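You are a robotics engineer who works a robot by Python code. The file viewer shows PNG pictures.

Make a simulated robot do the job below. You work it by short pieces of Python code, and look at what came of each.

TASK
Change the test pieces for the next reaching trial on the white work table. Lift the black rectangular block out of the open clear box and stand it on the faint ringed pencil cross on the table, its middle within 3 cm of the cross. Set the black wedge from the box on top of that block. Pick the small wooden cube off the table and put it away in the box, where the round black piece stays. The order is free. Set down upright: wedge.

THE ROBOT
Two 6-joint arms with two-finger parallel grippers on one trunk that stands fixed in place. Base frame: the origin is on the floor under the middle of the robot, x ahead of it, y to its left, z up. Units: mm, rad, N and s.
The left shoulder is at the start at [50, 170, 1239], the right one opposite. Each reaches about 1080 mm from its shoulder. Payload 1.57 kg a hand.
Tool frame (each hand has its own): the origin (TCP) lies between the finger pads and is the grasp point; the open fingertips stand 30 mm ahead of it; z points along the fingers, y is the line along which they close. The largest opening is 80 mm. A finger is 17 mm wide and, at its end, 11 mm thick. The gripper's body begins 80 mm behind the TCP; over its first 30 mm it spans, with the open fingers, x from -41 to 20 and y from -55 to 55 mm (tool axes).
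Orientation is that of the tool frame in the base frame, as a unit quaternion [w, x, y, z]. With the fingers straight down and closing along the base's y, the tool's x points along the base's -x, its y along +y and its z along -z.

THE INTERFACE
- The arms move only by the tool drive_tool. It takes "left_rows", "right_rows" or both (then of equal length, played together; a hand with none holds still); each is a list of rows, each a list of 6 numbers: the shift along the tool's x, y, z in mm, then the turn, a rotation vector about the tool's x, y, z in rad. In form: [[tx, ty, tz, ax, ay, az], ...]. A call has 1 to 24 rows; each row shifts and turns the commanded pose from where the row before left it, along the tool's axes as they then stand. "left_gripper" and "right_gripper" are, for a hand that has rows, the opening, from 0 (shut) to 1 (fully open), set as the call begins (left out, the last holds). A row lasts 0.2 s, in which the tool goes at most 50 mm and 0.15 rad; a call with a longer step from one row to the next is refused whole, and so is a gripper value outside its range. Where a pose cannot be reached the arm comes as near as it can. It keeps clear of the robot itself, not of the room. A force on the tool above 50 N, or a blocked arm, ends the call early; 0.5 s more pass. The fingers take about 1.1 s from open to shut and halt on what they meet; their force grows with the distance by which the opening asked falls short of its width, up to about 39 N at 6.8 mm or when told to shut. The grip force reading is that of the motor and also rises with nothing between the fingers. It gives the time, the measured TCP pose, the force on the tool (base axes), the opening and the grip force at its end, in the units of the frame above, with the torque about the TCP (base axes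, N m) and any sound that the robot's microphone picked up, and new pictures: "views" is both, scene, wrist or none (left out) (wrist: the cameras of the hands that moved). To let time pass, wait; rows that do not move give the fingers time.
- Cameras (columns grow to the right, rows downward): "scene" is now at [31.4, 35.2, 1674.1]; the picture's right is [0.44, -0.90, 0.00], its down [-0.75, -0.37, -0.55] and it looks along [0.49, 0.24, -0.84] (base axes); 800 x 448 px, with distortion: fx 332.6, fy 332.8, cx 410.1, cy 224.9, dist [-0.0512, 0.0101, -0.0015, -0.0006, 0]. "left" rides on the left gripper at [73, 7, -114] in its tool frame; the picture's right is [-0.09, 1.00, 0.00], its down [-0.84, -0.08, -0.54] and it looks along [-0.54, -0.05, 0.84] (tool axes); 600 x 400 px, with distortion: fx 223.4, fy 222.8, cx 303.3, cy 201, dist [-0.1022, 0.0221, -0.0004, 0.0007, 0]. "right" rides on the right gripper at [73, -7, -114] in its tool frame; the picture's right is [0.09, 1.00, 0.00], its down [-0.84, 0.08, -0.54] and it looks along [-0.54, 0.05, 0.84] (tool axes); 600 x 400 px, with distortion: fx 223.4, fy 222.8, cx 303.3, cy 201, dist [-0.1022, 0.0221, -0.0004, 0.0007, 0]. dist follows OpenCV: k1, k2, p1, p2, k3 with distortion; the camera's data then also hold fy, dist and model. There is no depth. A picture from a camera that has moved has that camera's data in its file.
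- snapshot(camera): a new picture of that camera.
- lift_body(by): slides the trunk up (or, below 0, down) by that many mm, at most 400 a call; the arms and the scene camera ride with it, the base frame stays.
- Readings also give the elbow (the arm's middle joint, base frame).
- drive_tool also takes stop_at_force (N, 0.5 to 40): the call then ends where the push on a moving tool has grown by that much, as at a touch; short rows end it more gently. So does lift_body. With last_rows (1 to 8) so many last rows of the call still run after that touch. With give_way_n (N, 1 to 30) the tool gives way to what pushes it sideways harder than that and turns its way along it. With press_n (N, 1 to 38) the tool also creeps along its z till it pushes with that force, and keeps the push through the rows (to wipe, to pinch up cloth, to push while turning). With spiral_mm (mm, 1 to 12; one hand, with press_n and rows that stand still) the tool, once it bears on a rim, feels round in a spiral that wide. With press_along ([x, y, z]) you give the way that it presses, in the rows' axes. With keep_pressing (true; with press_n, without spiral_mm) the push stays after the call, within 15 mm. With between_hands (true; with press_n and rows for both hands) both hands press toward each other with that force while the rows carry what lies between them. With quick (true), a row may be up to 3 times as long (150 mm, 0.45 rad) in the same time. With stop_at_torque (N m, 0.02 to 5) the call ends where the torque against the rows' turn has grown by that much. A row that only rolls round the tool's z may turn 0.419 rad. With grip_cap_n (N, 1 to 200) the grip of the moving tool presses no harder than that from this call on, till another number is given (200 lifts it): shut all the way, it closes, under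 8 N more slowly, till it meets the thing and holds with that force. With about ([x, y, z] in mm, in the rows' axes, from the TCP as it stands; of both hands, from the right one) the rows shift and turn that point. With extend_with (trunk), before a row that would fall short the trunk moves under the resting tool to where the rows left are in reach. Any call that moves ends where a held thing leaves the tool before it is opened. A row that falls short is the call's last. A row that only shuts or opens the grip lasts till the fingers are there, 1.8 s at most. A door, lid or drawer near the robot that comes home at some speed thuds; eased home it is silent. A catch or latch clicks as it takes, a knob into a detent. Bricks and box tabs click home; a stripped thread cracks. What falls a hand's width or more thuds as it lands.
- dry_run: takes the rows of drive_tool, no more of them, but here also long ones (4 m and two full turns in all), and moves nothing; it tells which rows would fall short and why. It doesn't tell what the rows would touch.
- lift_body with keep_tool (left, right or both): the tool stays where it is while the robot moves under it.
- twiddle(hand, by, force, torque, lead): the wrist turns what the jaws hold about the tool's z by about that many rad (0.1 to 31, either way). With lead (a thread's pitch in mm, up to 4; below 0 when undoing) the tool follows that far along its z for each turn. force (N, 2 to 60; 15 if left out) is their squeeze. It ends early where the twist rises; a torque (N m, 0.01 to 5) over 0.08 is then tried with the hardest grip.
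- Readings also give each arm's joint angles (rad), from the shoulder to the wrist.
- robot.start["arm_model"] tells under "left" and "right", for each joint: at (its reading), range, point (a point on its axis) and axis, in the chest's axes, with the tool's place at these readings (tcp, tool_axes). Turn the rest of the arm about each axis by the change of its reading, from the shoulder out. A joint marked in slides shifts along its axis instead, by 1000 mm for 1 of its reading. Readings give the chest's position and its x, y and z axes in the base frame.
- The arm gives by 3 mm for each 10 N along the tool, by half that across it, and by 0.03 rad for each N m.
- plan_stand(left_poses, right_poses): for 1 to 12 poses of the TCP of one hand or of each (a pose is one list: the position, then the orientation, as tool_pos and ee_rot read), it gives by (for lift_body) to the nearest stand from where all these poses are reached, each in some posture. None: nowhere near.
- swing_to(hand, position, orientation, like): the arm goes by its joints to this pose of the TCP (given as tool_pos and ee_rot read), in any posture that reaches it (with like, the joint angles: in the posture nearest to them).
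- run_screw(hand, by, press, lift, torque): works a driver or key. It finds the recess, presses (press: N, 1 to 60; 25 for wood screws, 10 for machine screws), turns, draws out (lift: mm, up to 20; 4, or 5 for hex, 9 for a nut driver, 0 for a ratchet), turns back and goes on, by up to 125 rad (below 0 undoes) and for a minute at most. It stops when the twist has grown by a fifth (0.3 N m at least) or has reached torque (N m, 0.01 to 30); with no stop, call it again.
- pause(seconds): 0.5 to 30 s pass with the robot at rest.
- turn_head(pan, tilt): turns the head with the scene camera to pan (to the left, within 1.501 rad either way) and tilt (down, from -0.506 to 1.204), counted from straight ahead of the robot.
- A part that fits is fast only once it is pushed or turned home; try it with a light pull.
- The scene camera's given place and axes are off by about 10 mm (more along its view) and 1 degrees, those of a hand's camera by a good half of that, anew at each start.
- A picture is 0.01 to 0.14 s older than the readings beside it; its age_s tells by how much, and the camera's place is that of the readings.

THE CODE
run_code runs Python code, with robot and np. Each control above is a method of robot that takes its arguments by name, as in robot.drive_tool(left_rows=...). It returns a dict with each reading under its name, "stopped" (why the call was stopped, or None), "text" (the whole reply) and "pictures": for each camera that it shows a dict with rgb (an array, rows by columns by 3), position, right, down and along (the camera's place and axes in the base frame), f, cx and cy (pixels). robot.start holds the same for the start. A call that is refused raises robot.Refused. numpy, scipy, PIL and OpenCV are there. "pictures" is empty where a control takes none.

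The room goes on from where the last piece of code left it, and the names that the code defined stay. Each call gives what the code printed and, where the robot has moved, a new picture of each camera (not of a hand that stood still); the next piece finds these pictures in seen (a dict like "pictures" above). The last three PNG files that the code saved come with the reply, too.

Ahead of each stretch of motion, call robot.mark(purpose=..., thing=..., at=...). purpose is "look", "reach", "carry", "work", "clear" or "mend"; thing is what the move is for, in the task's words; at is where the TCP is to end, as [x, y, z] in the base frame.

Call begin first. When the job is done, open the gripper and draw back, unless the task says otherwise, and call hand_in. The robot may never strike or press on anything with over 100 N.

Request:
begin()

```text
The code runs in /workdir/runs/start0.
clock: 0.0
left_tool_pos: [581.3, 486.7, 1017.5]
left_ee_rot: [0.001, 0.0, 1.0, 0.0]
left_ft_force: [0.1, -0.6, -0.1]
left_ft_torque: [-0.02, -0.01, 0.02]
left_grip_width: 79.7
left_grip_force: 0.1
left_joint angles: [0.538, 0.0, 0.105, 0.112, 0.0, -1.571, -0.538]
left_elbow: [497.4, 435.4, 1235.5]
right_tool_pos: [725.7, -122.0, 1017.9]
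right_ee_rot: [0.001, 0.0, 1.0, 0.0]
right_ft_force: [-0.4, 0.4, -0.4]
right_ft_torque: [-0.01, -0.01, -0.07]
right_grip_width: 79.9
right_grip_force: 0.1
right_joint angles: [-0.068, 0.0, 0.122, 0.154, 0.0, -1.571, 0.068]
right_elbow: [624.8, -128.5, 1240.0]
trunk travel left (down, up): [-744.0, 226.0]
chest position: [-0.2, 0.9, 1238.0]
chest axes: [[1.0, 0.0, -0.0006], [0.0, 1.0, -0.0005], [0.0006, 0.0005, 1.0]]
head pan, tilt: [0.456, 0.991]
at 0 s; pictures: scene, right, left
```

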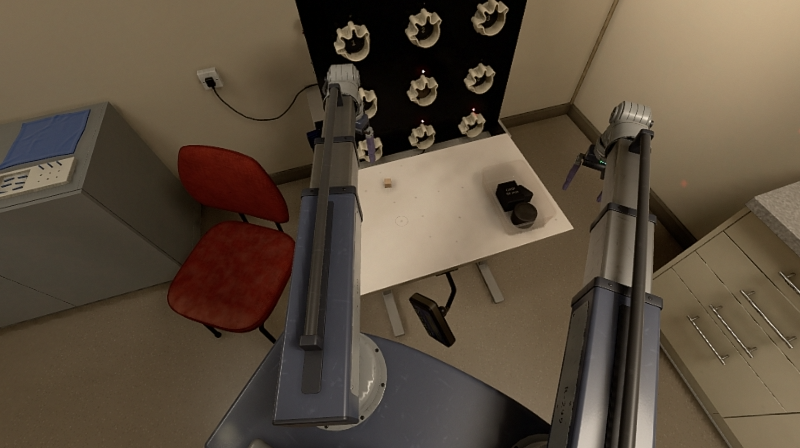

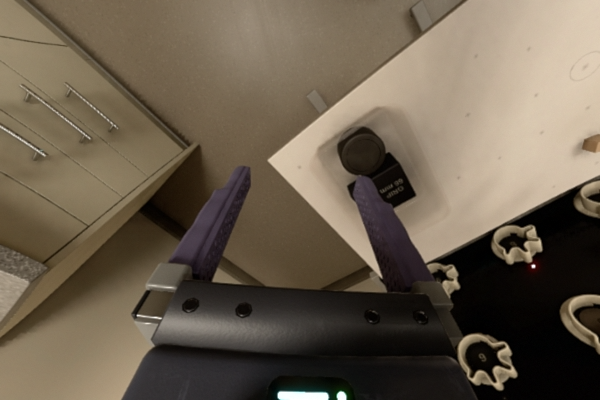

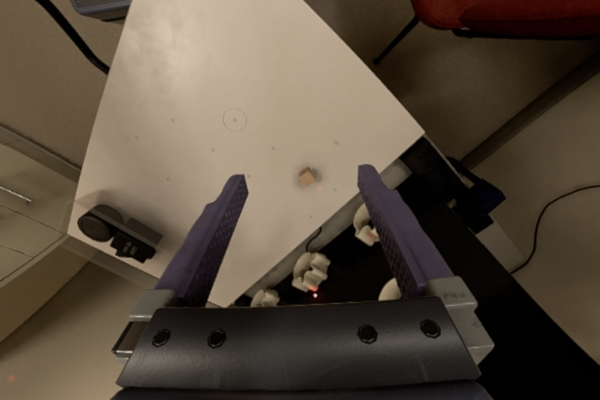

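```python
import cv2, json
from PIL import Image
S=robot.start
print(S.keys())
for k,p in S['pictures'].items():
    print(k,{a:b for a,b in p.items() if a!='rgb'})
print(S['arm_model'])
def crop(p,x0,y0,x1,y1,s,name,gam=1.0):
    im=p['rgb'][y0:y1,x0:x1]
    im=(255*(im/255.)**gam).astype(np.uint8)
    im=cv2.resize(im,None,fx=s,fy=s,interpolation=cv2.INTER_CUBIC)
    Image.fromarray(im).save(name)
P0=S['pictures']
crop(P0['scene'],470,150,580,250,8,'a.png',0.6)
crop(P0['right'],300,90,460,240,6,'b.png',0.6)
crop(P0['left'],50,170,190,300,7,'c.png',0.6)
```

```text
dict_keys(['stopped', 'text', 'clock', 'left_tool_pos', 'left_ee_rot', 'left_ft_force', 'left_ft_torque', 'left_grip_width', 'left_grip_force', 'left_joint angles', 'left_elbow', 'right_tool_pos', 'right_ee_rot', 'right_ft_force', 'right_ft_torque', 'right_grip_width', 'right_grip_force', 'right_joint angles', 'right_elbow', 'trunk travel left (down, up)', 'chest position', 'chest axes', 'head pan, tilt', 'pictures', 'arm_model'])
scene {'position': array([  31.4,   35.2, 1674.1]), 'right': array([ 4.394e-01, -8.983e-01,  2.000e-04]), 'down': array([-0.7524, -0.3681, -0.5463]), 'along': array([ 0.4908,  0.2399, -0.8376]), 'f': 332.6, 'cx': 410.1, 'cy': 224.9, 'fy': 332.8, 'dist': array([-0.0512,  0.0101, -0.0015, -0.0006,  0.    ]), 'model': 'radial', 'age_s': 0.036}
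right {'position': array([ 652.1, -129.8, 1132.4]), 'right': array([-0.0923,  0.9958, -0.001 ]), 'down': array([0.8375, 0.0782, 0.5408]), 'along': array([ 0.5385,  0.0491, -0.8412]), 'f': 223.4, 'cx': 303.3, 'cy': 201.0, 'fy': 222.8, 'dist': array([-0.1022,  0.0221, -0.0004,  0.0007,  0.    ]), 'model': 'radial', 'age_s': 0.038}
left {'position': array([ 508.4,  493.8, 1132.1]), 'right': array([ 9.170e-02,  9.957e-01, -6.000e-04]), 'down': array([ 0.8372, -0.0768,  0.5415]), 'along': array([ 0.5392, -0.0503, -0.8407]), 'f': 223.4, 'cx': 303.3, 'cy': 201.0, 'fy': 222.8, 'dist': array([-0.1022,  0.0221, -0.0004,  0.0007,  0.    ]), 'model': 'radial', 'age_s': 0.03}
{'left': {'at': [0.53669, 0.0, 0.10489, 0.1124, 0.0, -1.5708, -0.53669], 'range': [[-1.8675, 1.8675], [0.0, 0.0], [0.0, 0.24435], [0.0, 0.24435], [-2.86234, 2.86234], [-2.00713, 2.00713], [-3.00197, 3.00197]], 'point': [[49.4, 169.4, -109.2], [49.3, 169.4, 0.8], [380.1, 366.2, 1.1], [494.0, 433.9, 1.2], [494.0, 433.9, 1.2], [579.9, 485.1, 1.3], [580.0, 485.1, -63.7]], 'axis': [[-0.0006, -0.0005, 1.0], [0.0, 0.0, 0.0], [0.8594, 0.5113, 0.0008], [0.8594, 0.5113, 0.0008], [-0.8594, -0.5113, -0.0008], [0.5113, -0.8594, -0.0002], [-0.0005, -0.0005, 1.0]], 'slides': [False, False, True, True, False, False, False], 'tcp': [580.0, 485.2, -218.7], 'tool_axes': [[-1.0, 0.0, -0.0005], [0.0, 1.0, 0.0005], [0.0005, 0.0005, -1.0]]}, 'right': {'at': [-0.06877, 0.0, 0.12305, 0.15359, 0.0, -1.5708, 0.06894], 'range': [[-1.8675, 1.8675], [0.0, 0.0], [0.0, 0.24435], [0.0, 0.24435], [-2.86234, 2.86234], [-2.00713, 2.00713], [-3.00197, 3.00197]], 'point': [[49.4, -170.6, -109.4], [49.3, -170.6, 0.6], [451.4, -142.9, 0.9], [624.5, -131.0, 1.0], [624.5, -131.0, 1.0], [724.3, -124.1, 1.0], [724.3, -124.0, -64.0]], 'axis': [[0.0006, 0.0005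, -1.0], [0.0, 0.0, 0.0], [0.9976, 0.0688, 0.0006], [0.9976, 0.0688, 0.0006], [0.9976, 0.0688, 0.0006], [0.0688, -0.9976, -0.0004], [0.0006, 0.0005, -1.0]], 'slides': [False, False, True, True, False, False, False], 'tcp': [724.4, -124.0, -219.0], 'tool_axes': [[-1.0, 0.0, -0.0006], [0.0, 1.0, 0.0005], [0.0006, 0.0005, -1.0]]}}
at 0 s; pictures: a.png, b.png, c.png
```

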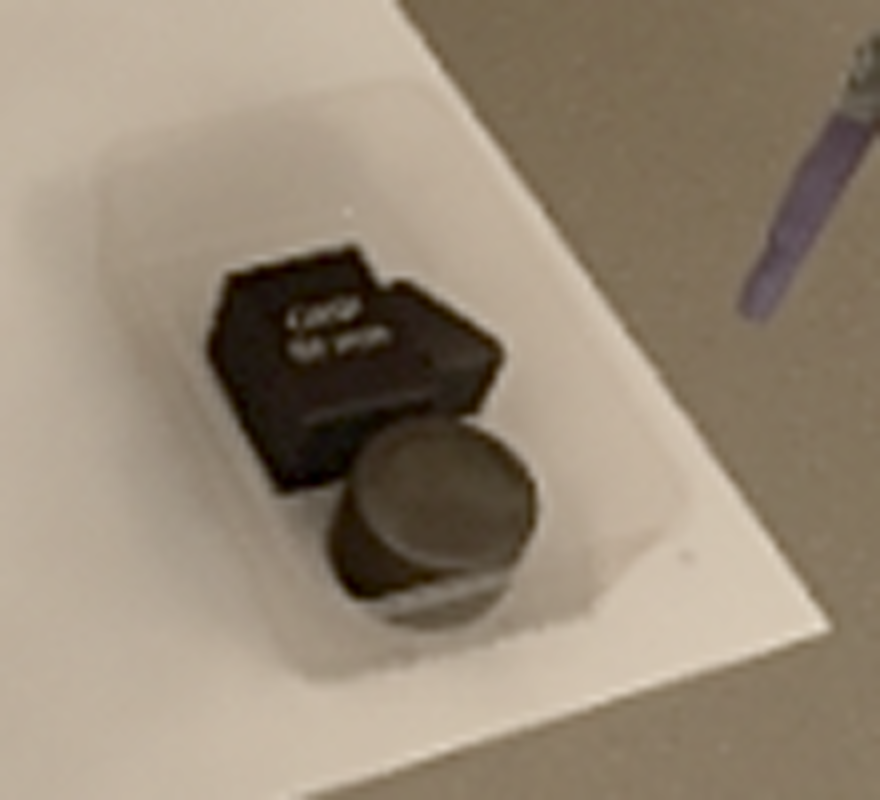

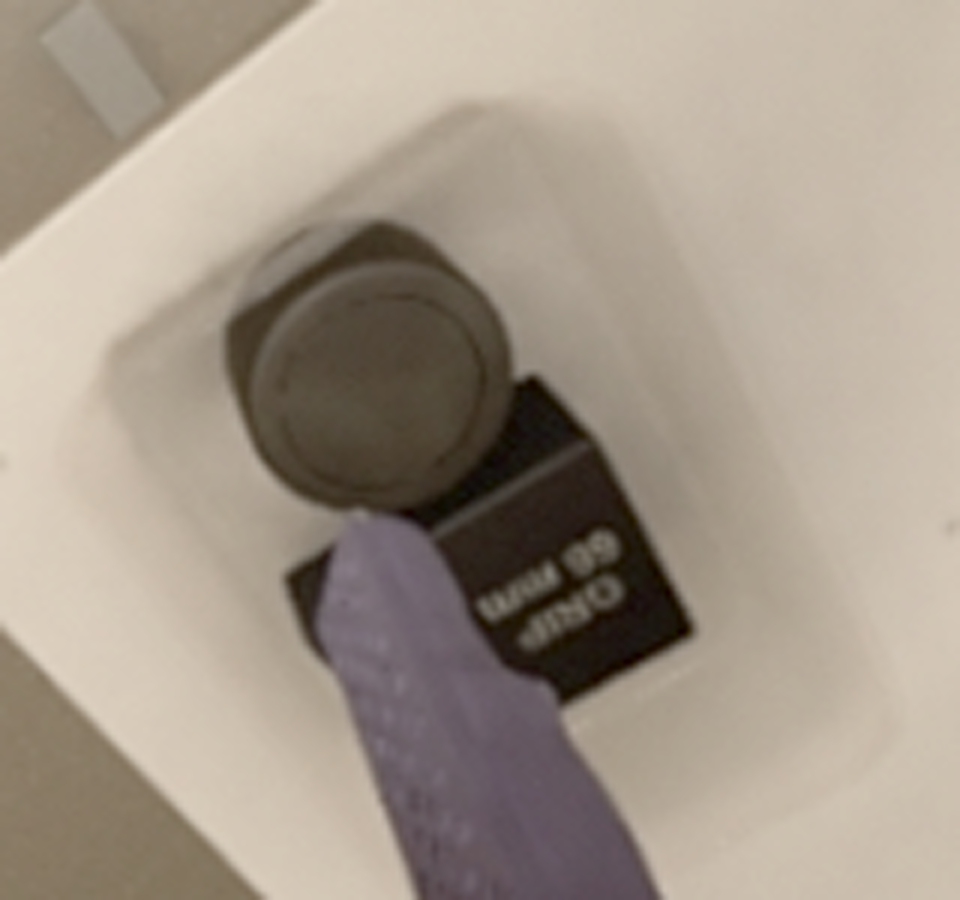

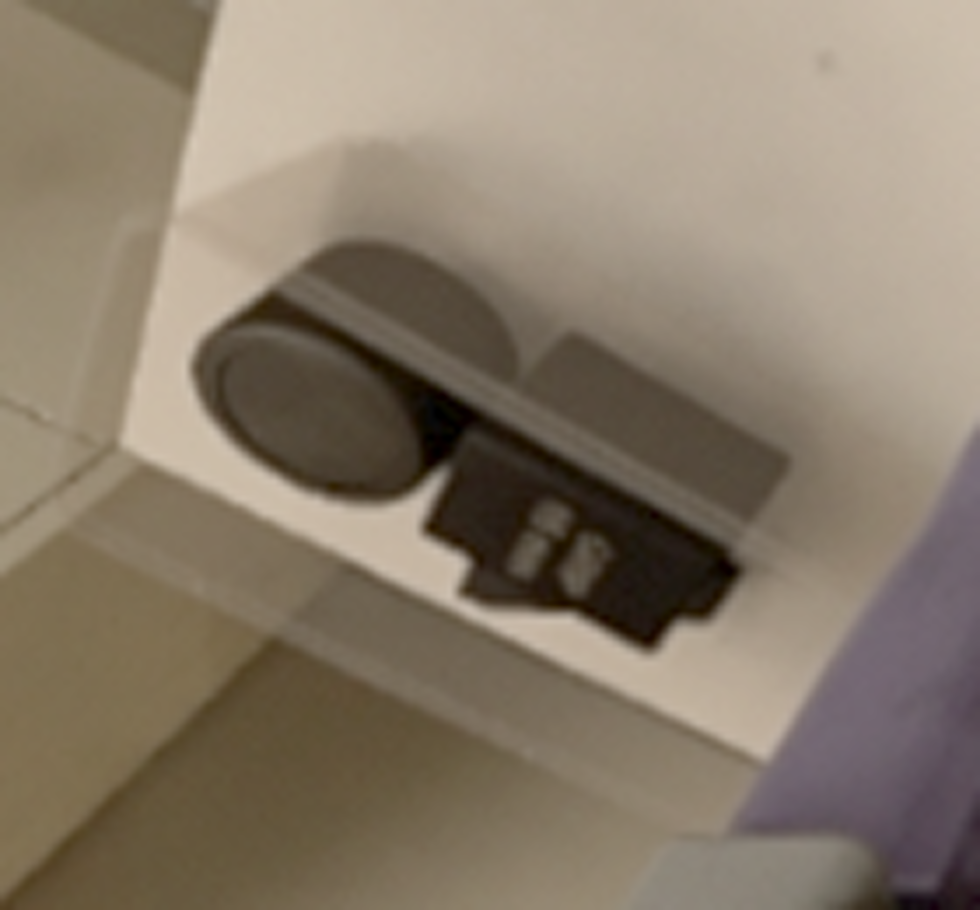

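```python
from scipy.spatial.transform import Rotation as Rot
from scipy.optimize import least_squares
np.set_printoptions(precision=3,suppress=True,linewidth=150)
def Kof(p): return np.array([[p['f'],0,p['cx']],[0,p['fy'],p['cy']],[0,0,1.]])
def Rof(p): return np.array([p['right'],p['down'],p['along']])
def ray(p,u,v):
    x=cv2.undistortPointsIter(np.array([[[u,v]]],float),Kof(p),np.array(p['dist'],float),None,None,(3,100,1e-9))[0,0]
    d=Rof(p).T@np.array([x[0],x[1],1]); return np.array(p['position'],float),d/np.linalg.norm(d)
def onz(p,u,v,z):
    o,d=ray(p,u,v); return o+d*(z-o[2])/d[2]
def proj(p,X):
    X=np.atleast_2d(np.array(X,float)); c=(X-p['position'])@Rof(p).T
    return cv2.projectPoints(c,np.zeros(3),np.zeros(3),Kof(p),np.array(p['dist'],float))[0][:,0]
def tri(obs):
    A=np.zeros((3,3));b=np.zeros(3);rs=[]
    for p,u,v in obs:
        o,d=ray(p,u,v);M=np.eye(3)-np.outer(d,d);A+=M;b+=M@o;rs.append((M,o))
    X=np.linalg.solve(A,b); return X,[round(float(np.linalg.norm(M@(X-o))),1) for M,o in rs]
def avg(cam,n=8):
    ps=[robot.snapshot(camera=cam)['pictures'][cam] for i in range(n)]
    p=dict(ps[-1]); p['rgb']=np.mean([q['rgb'] for q in ps],0); return p
def crop(p,x0,y0,x1,y1,s,name,gam=1.0,pts=None,grid=10,lines=None,lo=0,hi=255):
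    im=np.clip((p['rgb'][y0:y1,x0:x1].astype(np.float32)-lo)/(hi-lo),0,1)
    im=cv2.resize(im**gam,None,fx=s,fy=s,interpolation=cv2.INTER_CUBIC)
    im=(np.clip(im,0,1)*255).astype(np.uint8).copy()
    f=lambda u,v:(int(round((u-x0+.5)*s-.5)),int(round((v-y0+.5)*s-.5)))
    if grid:
        for u in range((x0//grid+1)*grid,x1,grid):
            a=f(u,y0)[0]; cv2.line(im,(a,0),(a,8),(255,255,0),1); cv2.putText(im,str(u),(a-12,20),0,0.35,(255,255,0),1)
        for v in range((y0//grid+1)*grid,y1,grid):
            a=f(x0,v)[1]; cv2.line(im,(0,a),(8,a),(255,255,0),1); cv2.putText(im,str(v),(10,a+4),0,0.35,(255,255,0),1)
    if pts is not None:
        for u,v in pts: cv2.circle(im,f(u,v),3,(0,255,0),1)
    if lines is not None:
        for a,b in lines:
            L=proj(p,np.linspace(a,b,8))
            for i in range(7): cv2.line(im,f(*L[i]),f(*L[i+1]),(0,255,0),1)
    Image.fromarray(im).save(name)
A0={c:avg(c) for c in ['scene','left','right']}
crop(A0['scene'],350,120,590,300,4,'a.png',1.0,grid=20)
crop(A0['right'],400,0,600,200,5,'b.png',1,grid=20)
crop(A0['left'],120,80,360,240,4,'c.png',1,grid=20)
s,l,r=A0['scene'],A0['left'],A0['right']
print(tri([(s,402,221),(l,234.5,119.5),(r,585,66)]))
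print(tri([(s,573.5,228),(l,67,233),(r,267.5,160)]))
print(tri([(s,387.5,182),(l,306,178),(r,596,144)]))
```

```text
(array([593.609, 352.152, 712.483]), [9.7, 8.4, 5.1])
(array([ 826.157, -194.514,  715.98 ]), [9.7, 4.2, 9.2])
(array([717.496, 473.917, 726.656]), [8.8, 7.0, 3.3])
at 0 s; pictures: a.png, b.png, c.png
```

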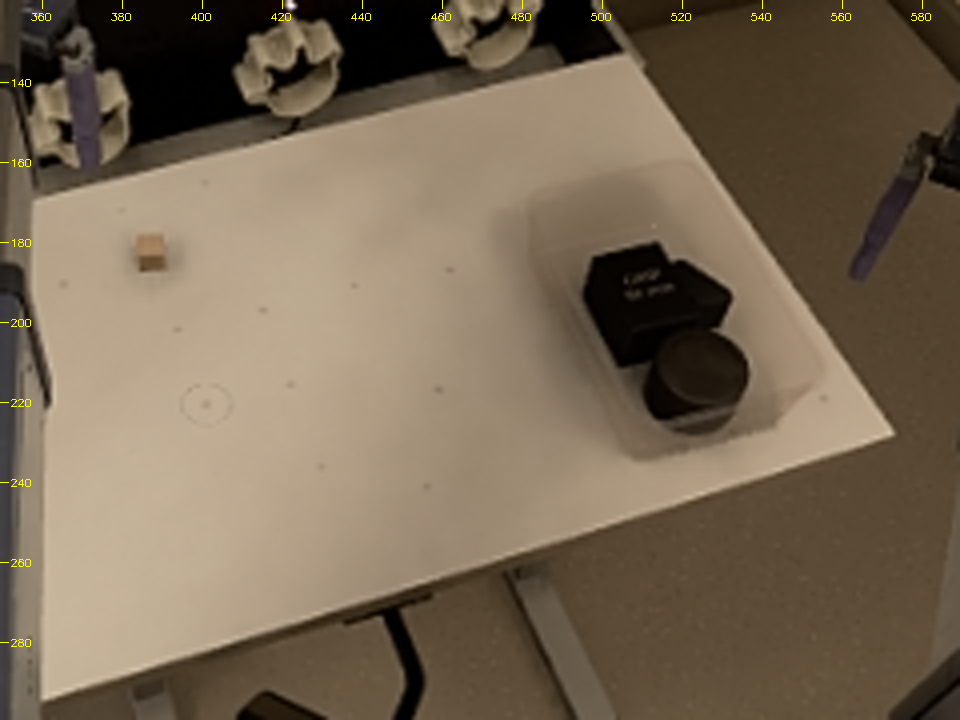

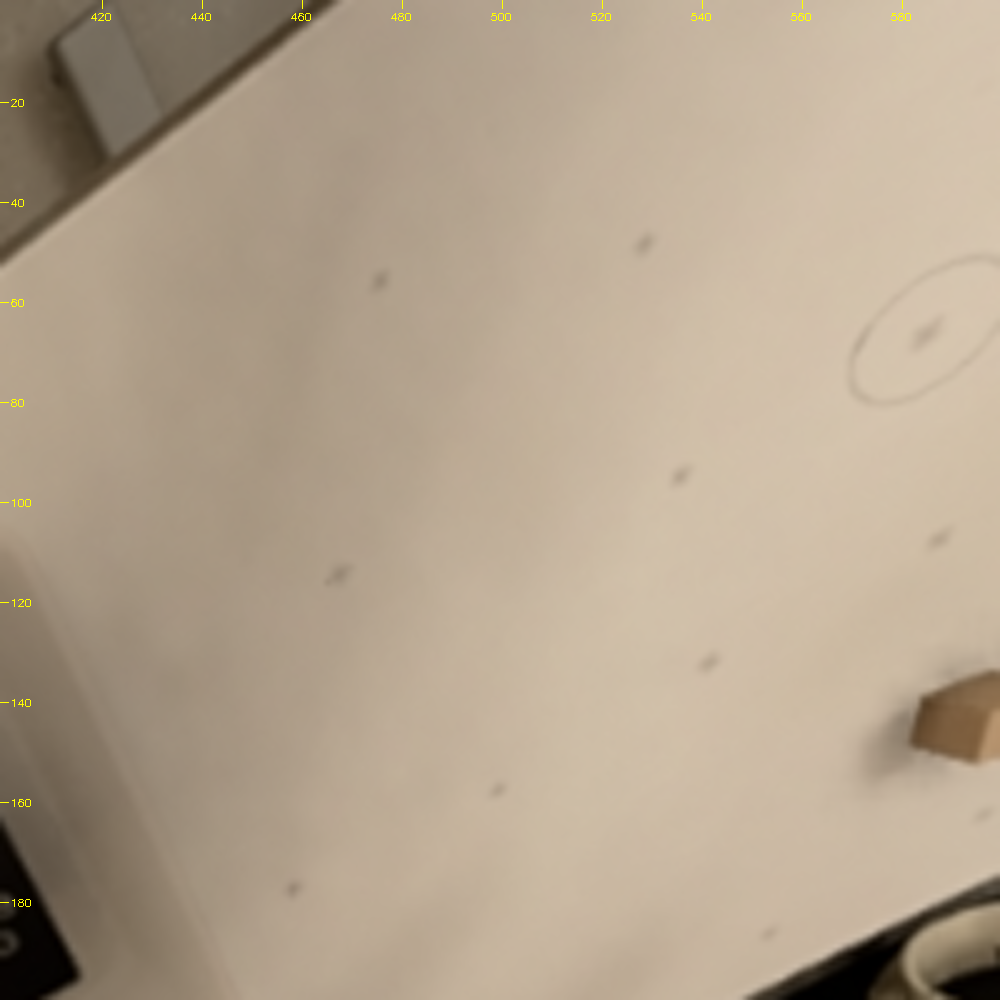

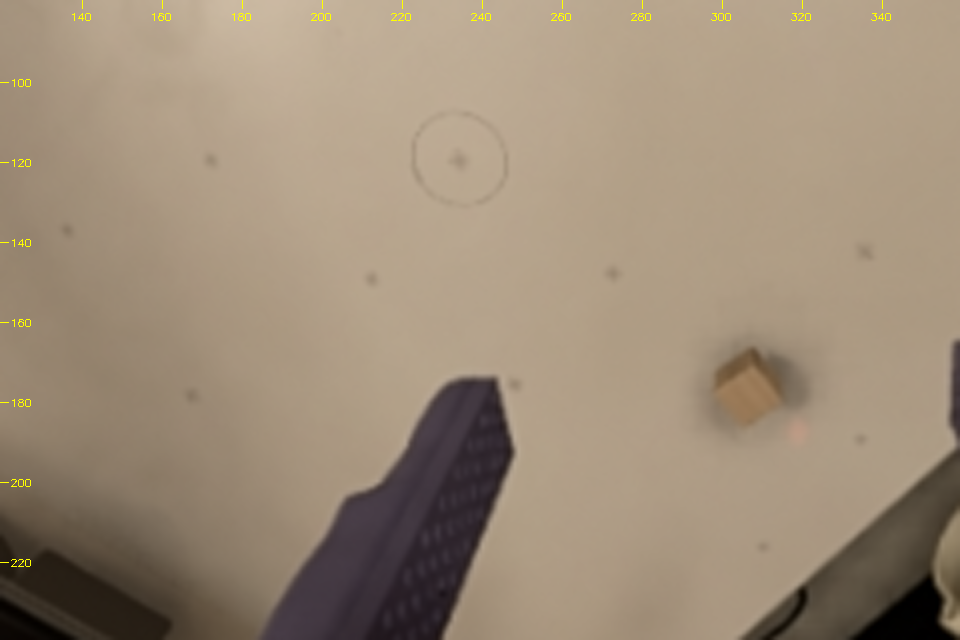

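```python
from scipy import ndimage as ndi
def refine(p,u,v,rad=3):
    g=p['rgb'].astype(float).mean(2); d=ndi.median_filter(g,size=4*rad+1)-ndi.gaussian_filter(g,0.6)
    for it in range(3):
        ui,vi=int(round(u)),int(round(v)); ys,xs=np.mgrid[max(vi-rad,0):min(vi+rad+1,g.shape[0]),max(ui-rad,0):min(ui+rad+1,g.shape[1])]
        w=d[ys,xs]; w=np.clip(w-0.3*w.max(),0,None); u,v=(w*xs).sum()/w.sum(),(w*ys).sum()/w.sum()
    return u,v
sc=lambda x,y:(350+x/4-.375,120+y/4-.375)
M={'ring':dict(scene=sc(206,404),left=(234.4,119.6),right=(585,66.3)),
'm1':dict(scene=sc(321,466),left=(172.4,119.6),right=(528.5,48.4)),
'm2':dict(scene=sc(427,486),left=(136.6,137.1),right=(475.5,56)),
'm3':dict(scene=sc(291,384),left=(212.4,149.3),right=(535.8,94.8)),
'm4':dict(scene=sc(438,389),left=(167.6,178.6),right=(467.5,114.5)),
'm5':dict(scene=sc(178,329),left=(272.9,148),right=(587.3,107.4)),
'm6':dict(scene=sc(263,310),right=(541.5,132)),
'm7':dict(scene=sc(354,285),right=(499.3,157.6)),
'm8':dict(scene=sc(450,270),right=(458.3,177.4)),
'm9':dict(scene=sc(63,284),left=(335.9,142.6)),
'm10':dict(left=(334.7,189.5),right=(596.2,162.6)),
'm11':dict(scene=sc(205,182),left=(310.4,216.4),right=(553.4,186.2)),
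'm12':dict(scene=sc(824,398),right=(300,166))}
OBS=[]
for k,d in M.items():
    for c,(u,v) in d.items():
        uu,vv=refine(A0[c],u,v,2)
        if np.hypot(uu-u,vv-v)>1: print(k,c,u,v,uu,vv); uu,vv=u,v
        OBS.append((k,c,A0[c],uu,vv))
OBS+=[('corner','scene',s,573.5,228),('corner','left',l,66.5,233),('corner','right',r,267.5,160)]
def corr(p,e):
    q=dict(p); R=Rof(p); R2=Rot.from_rotvec(e[3:6]).as_matrix()@R
    q['position']=np.array(p['position'])+R.T@e[:3]; q['right'],q['down'],q['along']=R2; return q
cams=['scene','left','right']
def bundle(OBS,zprior=None):
    names=sorted({o[0] for o in OBS})
    x0=np.r_[np.zeros(18),713,np.concatenate([onz(*[o for o in OBS if o[0]==n][0][2:],713)[:2] for n in names])]
    def res(x):
        out=[]
        for k,c,p,u,v in OBS:
            i=cams.index(c); j=names.index(k)
            out+=list((proj(corr(p,x[6*i:6*i+6]),[x[19+2*j],x[20+2*j],x[18]])[0]-[u,v])/0.4)
        for i,(a,b) in enumerate([(7,.012),(3.5,.007),(3.5,.007)]):
            out+=list(x[6*i:6*i+3]/a)+list(x[6*i+3:6*i+6]/b)
        if zprior: out.append((x[18]-zprior)/1.)
        return np.array(out)
    R=least_squares(res,x0,x_scale=np.r_[np.tile([1,1,1,.002,.002,.002],3),np.ones(len(x0)-18)])
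    x=R.x; sd=np.sqrt(np.diag(np.linalg.inv(R.jac.T@R.jac)))
    print('rms',np.sqrt(np.mean(R.fun**2)),'z',x[18],sd[18])
    return {c:x[6*i:6*i+6] for i,c in enumerate(cams)},x[18],{n:np.r_[x[19+2*j:21+2*j],x[18]] for j,n in enumerate(names)}
E,ZT,MK=bundle(OBS); print(E); print(MK)
C0={c:corr(A0[c],E[c]) for c in cams}
print(robot.dry_run(right_rows=[[0,0,50,0,0,0]]*4)['text'])
print(robot.dry_run(right_rows=[[0,0,50,0,0,0]]*4,left_rows=[[0,0,50,0,0,0]]*4)['text'])
crop(A0['scene'],485,170,545,235,15,'a.png',0.6,hi=120,grid=5)
crop(A0['right'],330,120,425,215,10,'b.png',0.6,hi=120,grid=5)
crop(A0['left'],70,195,170,270,10,'c.png',0.6,hi=120,grid=5)
```

```text
m12 right 300 166 298.94366426413063 166.8071035761139
rms 0.34867521431235554 z 714.5366927599487 4.079792084082903
{'scene': array([ 3.15 , -0.923, -1.299, -0.001,  0.017,  0.002]), 'left': array([ 0.986, -0.076,  4.995,  0.003, -0.002,  0.003]), 'right': array([ 0.244, -0.504, -4.893, -0.004,  0.001, -0.001])}
{'corner': array([ 825.444, -186.46 ,  714.537]), 'm1': array([576.867, 244.55 , 714.537]), 'm10': array([754.308, 540.288, 714.537]), 'm11': array([820.893, 483.254, 714.537]), 'm12': array([ 832.957, -120.452,  714.537]), 'm2': array([599.501, 157.145, 714.537]), 'm3': array([642.132, 304.429, 714.537]), 'm4': array([694.44 , 185.465, 714.537]), 'm5': array([651.258, 422.967, 714.537]), 'm6': array([705.503, 362.794, 714.537]), 'm7': array([768.783, 299.667, 714.537]), 'm8': array([824.201, 226.968, 714.537]), 'm9': array([651.346, 543.72 , 714.537]), 'ring': array([590.805, 361.607, 714.537])}
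right hand would fall short: row 1, 2, 3, 4 (row 1: the arm can't take that pose from this posture; short by 49.0 mm and 0.0 rad; the last pose is in reach with the trunk moved by -200.0 mm; with extend_with the robot looks for a place from which the rows are in reach)
left hand would fall short: row 1, 2, 3, 4 (row 1: the arm can't take that pose from this posture; short by 49.0 mm and 0.0 rad; the last pose is in reach with the trunk moved by -200.0 mm; with extend_with the robot looks for a place from which the rows are in reach)
right hand would fall short: row 1, 2, 3, 4 (row 1: the arm can't take that pose from this posture; short by 49.0 mm and 0.0 rad; the last pose is in reach with the trunk moved by -200.0 mm; with extend_with the robot looks for a place from which the rows are in reach)
at 0 s; pictures: scene, a.png, b.png, c.png
```

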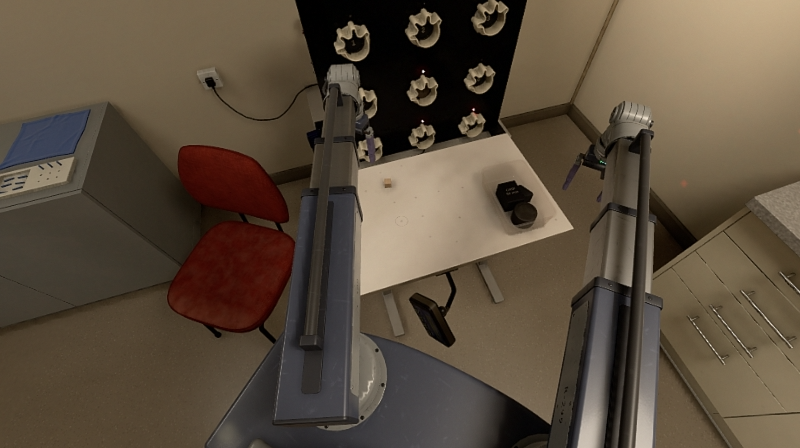

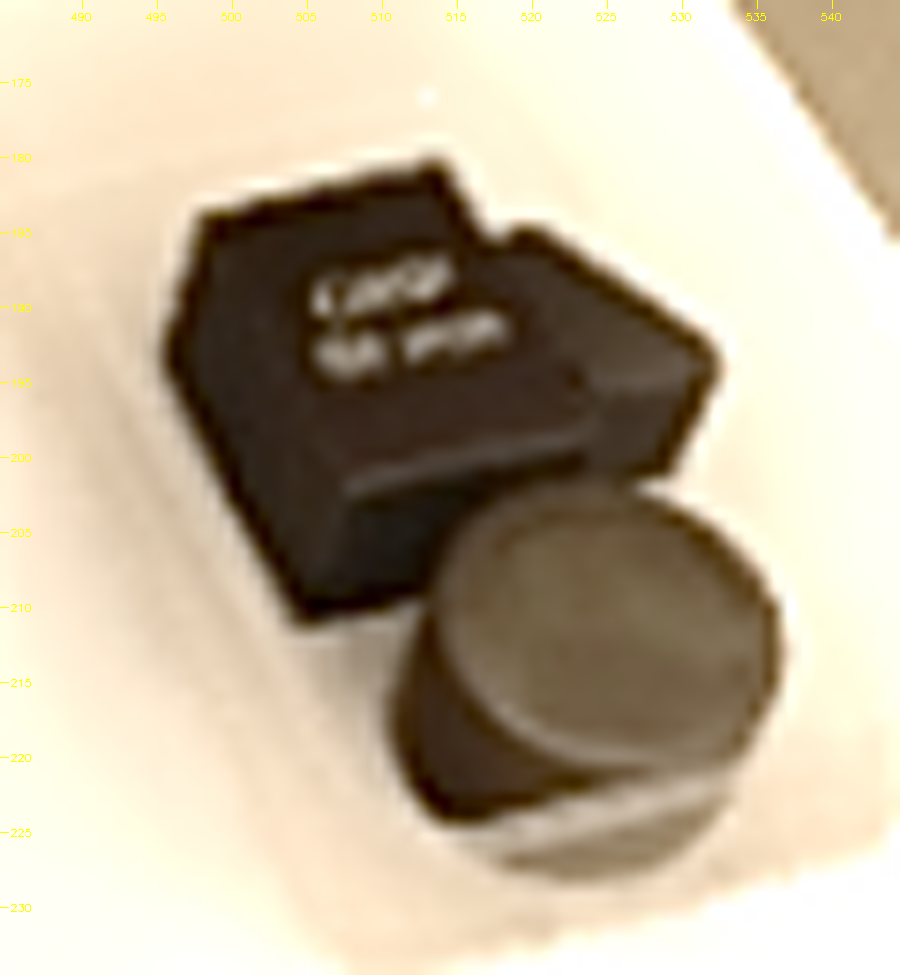

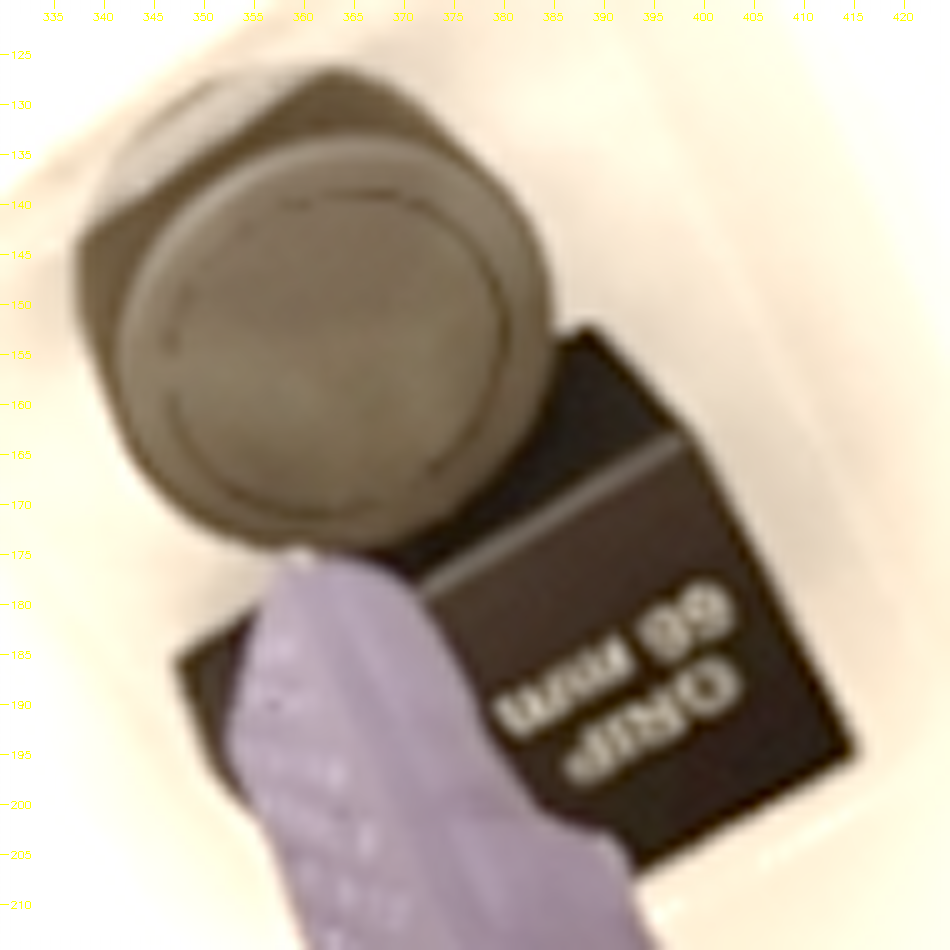

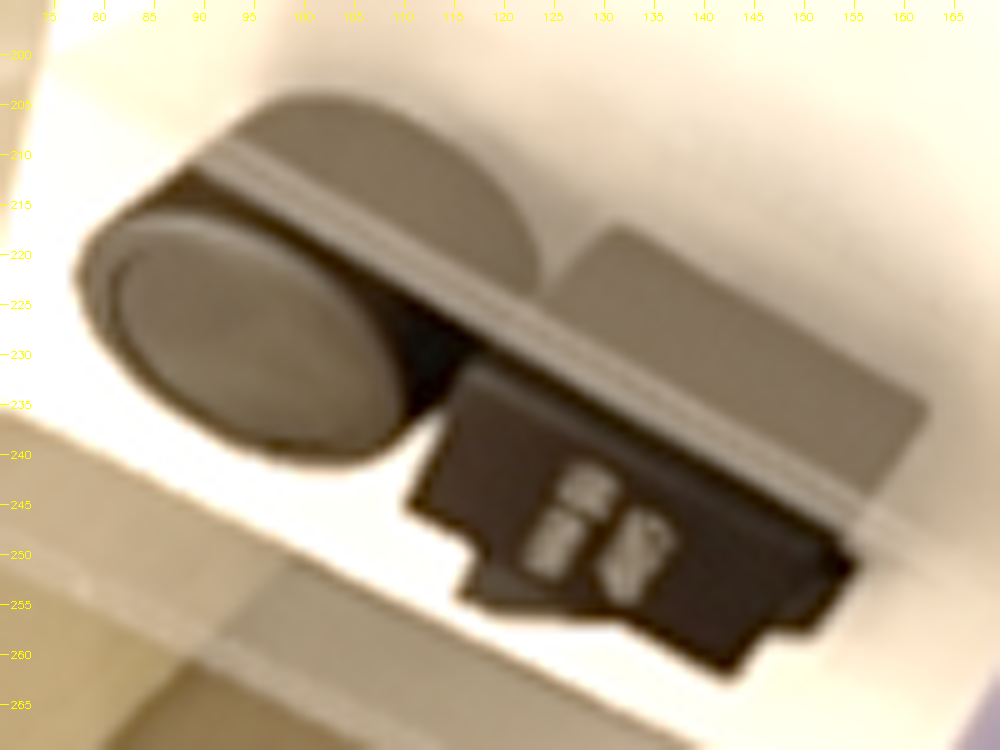

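```python
s,l,r=C0['scene'],C0['left'],C0['right']
print('top NL',tri([(s,507.3,201.7),(r,398.5,162.5),(l,116,230.5)]))
print('top FL',tri([(s,497.7,183.7),(r,415.5,195.3)]))
print('top FR',tri([(s,514,180),(l,143,263)]))
print('top NR',tri([(s,524.5,197.5),(l,110,245.3)]))
print('bot NL',tri([(s,504.3,211.5),(r,388.6,151.7),(l,131.3,216.5)]))
print('bot FL',tri([(s,495.3,193),(l,162.7,235)]))
print('wedge top R',tri([(s,532.8,193),(r,347,185.7),(l,115,255)]))
print('wedge far R',onz(s,520,184.3,718), 'near bottom R',onz(s,529,201.3,718))
print('left pts',onz(l,155.5,251,718),onz(l,151,258.3,718))
print('round',tri([(s,525.3,211.5),(r,363,154.5),(l,94.5,228.5)]))
crop(A0['scene'],470,150,580,250,9,'a.png',1,lo=120,hi=200)
crop(A0['right'],300,90,470,250,6,'b.png',1,lo=100,hi=220)
crop(A0['left'],40,170,200,310,6,'c.png',1,lo=40,hi=190)
```

```text
top NL (array([781.66 ,  51.275, 775.486]), [2.0, 1.6, 1.6])
top FL (array([847.472, 108.006, 771.321]), [0.2, 0.2])
top FR (array([887.477,  61.087, 774.152]), [0.2, 0.2])
top NR (array([824.714,   5.599, 775.316]), [1.0, 1.0])
bot NL (array([782.401,  50.563, 720.228]), [0.4, 0.4, 0.3])
bot FL (array([846.46 , 106.184, 720.181]), [0.8, 0.8])
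wedge top R (array([861.41 , -19.496, 760.162]), [8.8, 15.8, 7.3])
wedge far R [930.019  36.417 718.   ] near bottom R [866.876 -15.645 718.   ]
left pts [902.066  56.184 718.   ] [929.466  27.902 718.   ]
round (array([777.512, -13.671, 766.472]), [0.3, 0.2, 0.1])
at 0 s; pictures: a.png, b.png, c.png
```

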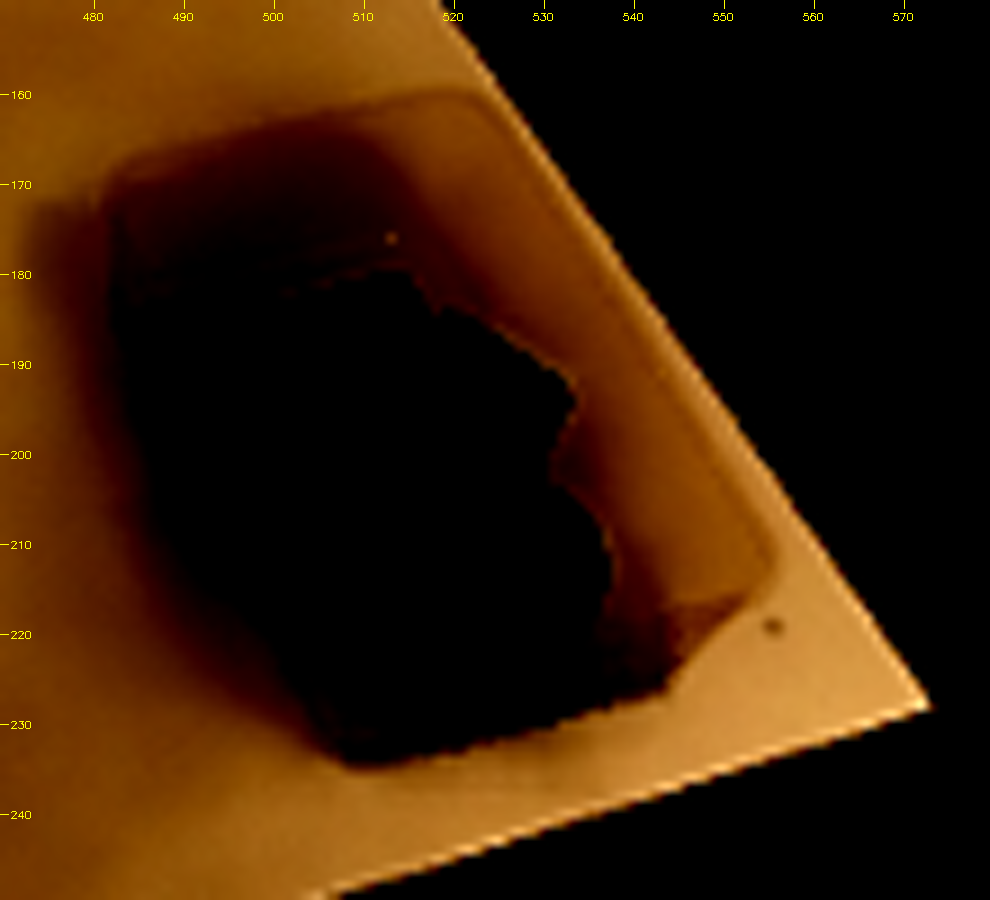

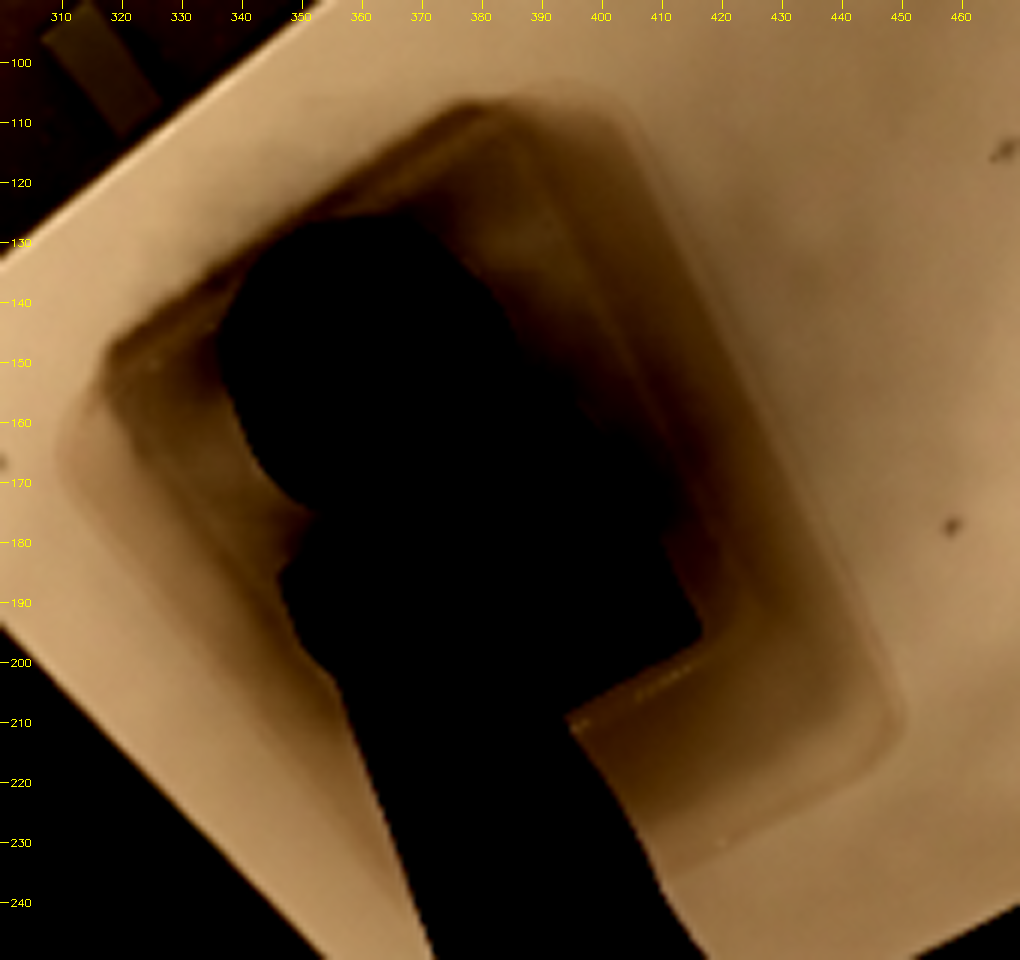

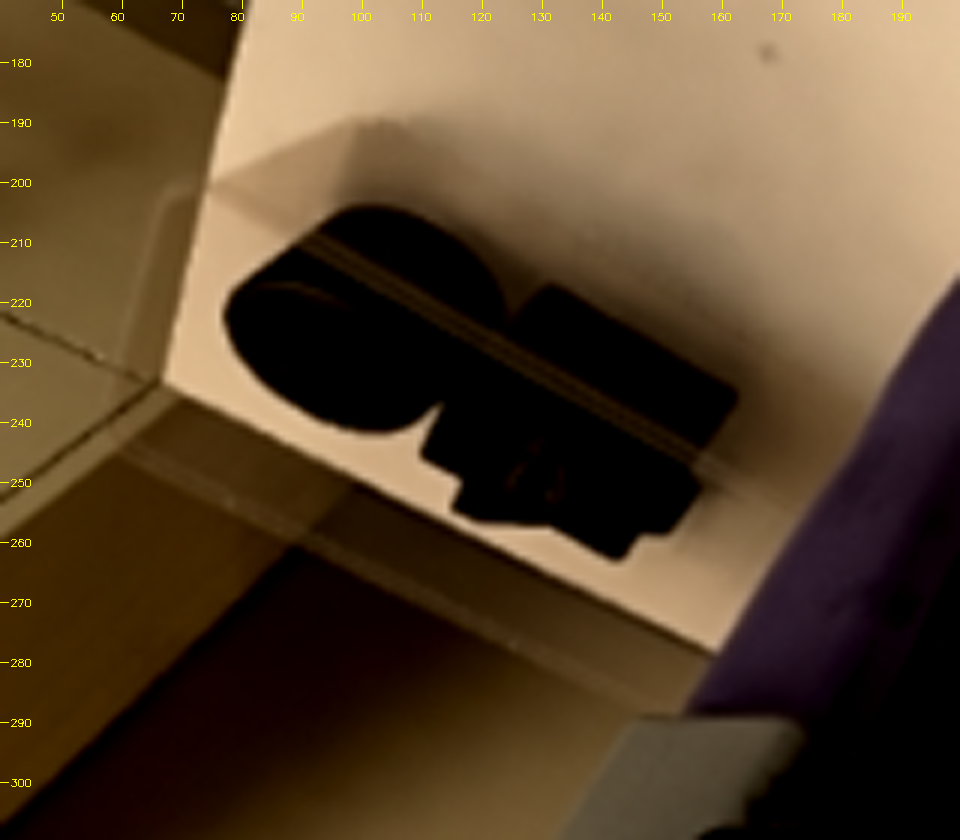

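```python
th=np.radians(41); U=np.array([np.cos(th),np.sin(th),0]); V=np.array([-np.sin(th),np.cos(th),0]); B0=np.array([835.5,56,0])
uv=lambda X:np.array([(X-B0)@U,(X-B0)@V,X[2]])
for n,o in dict(FL=[(s,479,168),(r,453,215)],NR=[(s,557,214),(r,305,160),(l,55,242)],NL=[(r,384,106),(l,68,198)]).items():
    X,e=tri(o); print(n,X,e,uv(X))
for z in (790,800,810):
    print(z,[uv(onz(s,*a,z)).round() for a in [(523,158),(557,214),(479,168),(517,225)]],[uv(onz(r,*a,z)).round() for a in [(453,215),(305,160),(384,106),(348,132)]],[uv(onz(l,*a,z)).round() for a in [(68,198),(55,242),(120,226),(125,277)]])
print('bottom',[uv(onz(s,*a,ZT)).round() for a in [(507,236),(544,226)]],[uv(onz(r,*a,ZT)).round() for a in [(400,102),(420,145)]],[uv(onz(l,*a,ZT)).round() for a in [(102,188)]])
print('table',[onz(s,*a,ZT).round() for a in [(573.5,228),(360,294),(507,133),(358,169)]],onz(l,424,133,ZT))
print('ring uv',uv(MK['ring']),'right hand',uv(np.array(S['right_tool_pos'])))
# cube
lc=lambda x,y:(120+x/4-.375,80+y/4-.375)
crop(A0['left'],290,160,322,192,25,'a.png',1,grid=5)
crop(A0['scene'],550,90,670,210,8,'b.png',0.7)
crop(A0['scene'],290,50,410,180,7,'c.png',0.7)
print('led',tri([(s,423,122),(l,315.5,294.5),(r,533,266)]))
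```

```text
FL [872.915 190.486 790.097] [1.3, 1.3] [116.468  76.951 790.097]
NR [ 790.6   -111.467  791.184] [3.5, 4.0, 0.7] [-143.755  -96.932  791.184]
NL [689.303  -3.873 780.431] [3.2, 3.2] [-149.616   50.727  780.431]
790 [array([120., -97., 790.]), array([-139.,  -97.,  790.]), array([115.,  78., 790.]), array([-145.,   48.,  790.])] [array([119.,  77., 790.]), array([-148.,  -98.,  790.]), array([-150.,   48.,  790.]), array([-147.,  -16.,  790.])] [array([-147.,   67.,  790.]), array([-144., -100.,  790.]), array([-39.,  74., 790.]), array([ 27., -98., 790.])]
800 [array([112., -90., 800.]), array([-145.,  -90.,  800.]), array([107.,  83., 800.]), array([-151.,   53.,  800.])] [array([107.,  74., 800.]), array([-151.,  -96.,  800.]), array([-153.,   46.,  800.]), array([-150.,  -16.,  800.])] [array([-141.,   81.,  800.]), array([-138.,  -81.,  800.]), array([-36.,  88., 800.]), array([ 28., -79., 800.])]
810 [array([103., -83., 810.]), array([-150.,  -84.,  810.]), array([ 98.,  87., 810.]), array([-156.,   58.,  810.])] [array([ 96.,  71., 810.]), array([-154.,  -93.,  810.]), array([-156.,   44.,  810.]), array([-153.,  -17.,  810.])] [array([-135.,   95.,  810.]), array([-133.,  -62.,  810.]), array([-34., 101., 810.]), array([ 28., -60., 810.])]
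bottom [array([-137.,   60.,  715.]), array([-133.,  -81.,  715.])] [array([-115.,   89.,  715.]), array([-17.,  90., 715.])] [array([-130.,   55.,  715.])]
table [array([ 825., -186.,  715.]), array([296., 350., 715.]), array([1184.,  166.,  715.]), array([731., 624., 715.])] [644.451 712.709 714.537]
ring uv [ 15.822 391.179 714.537] right hand [-199.646  -62.303 1017.9  ]
led (array([1003.596,  478.345,  796.371]), [4.5, 2.8, 2.1])
at 0 s; pictures: a.png, b.png, c.png
```

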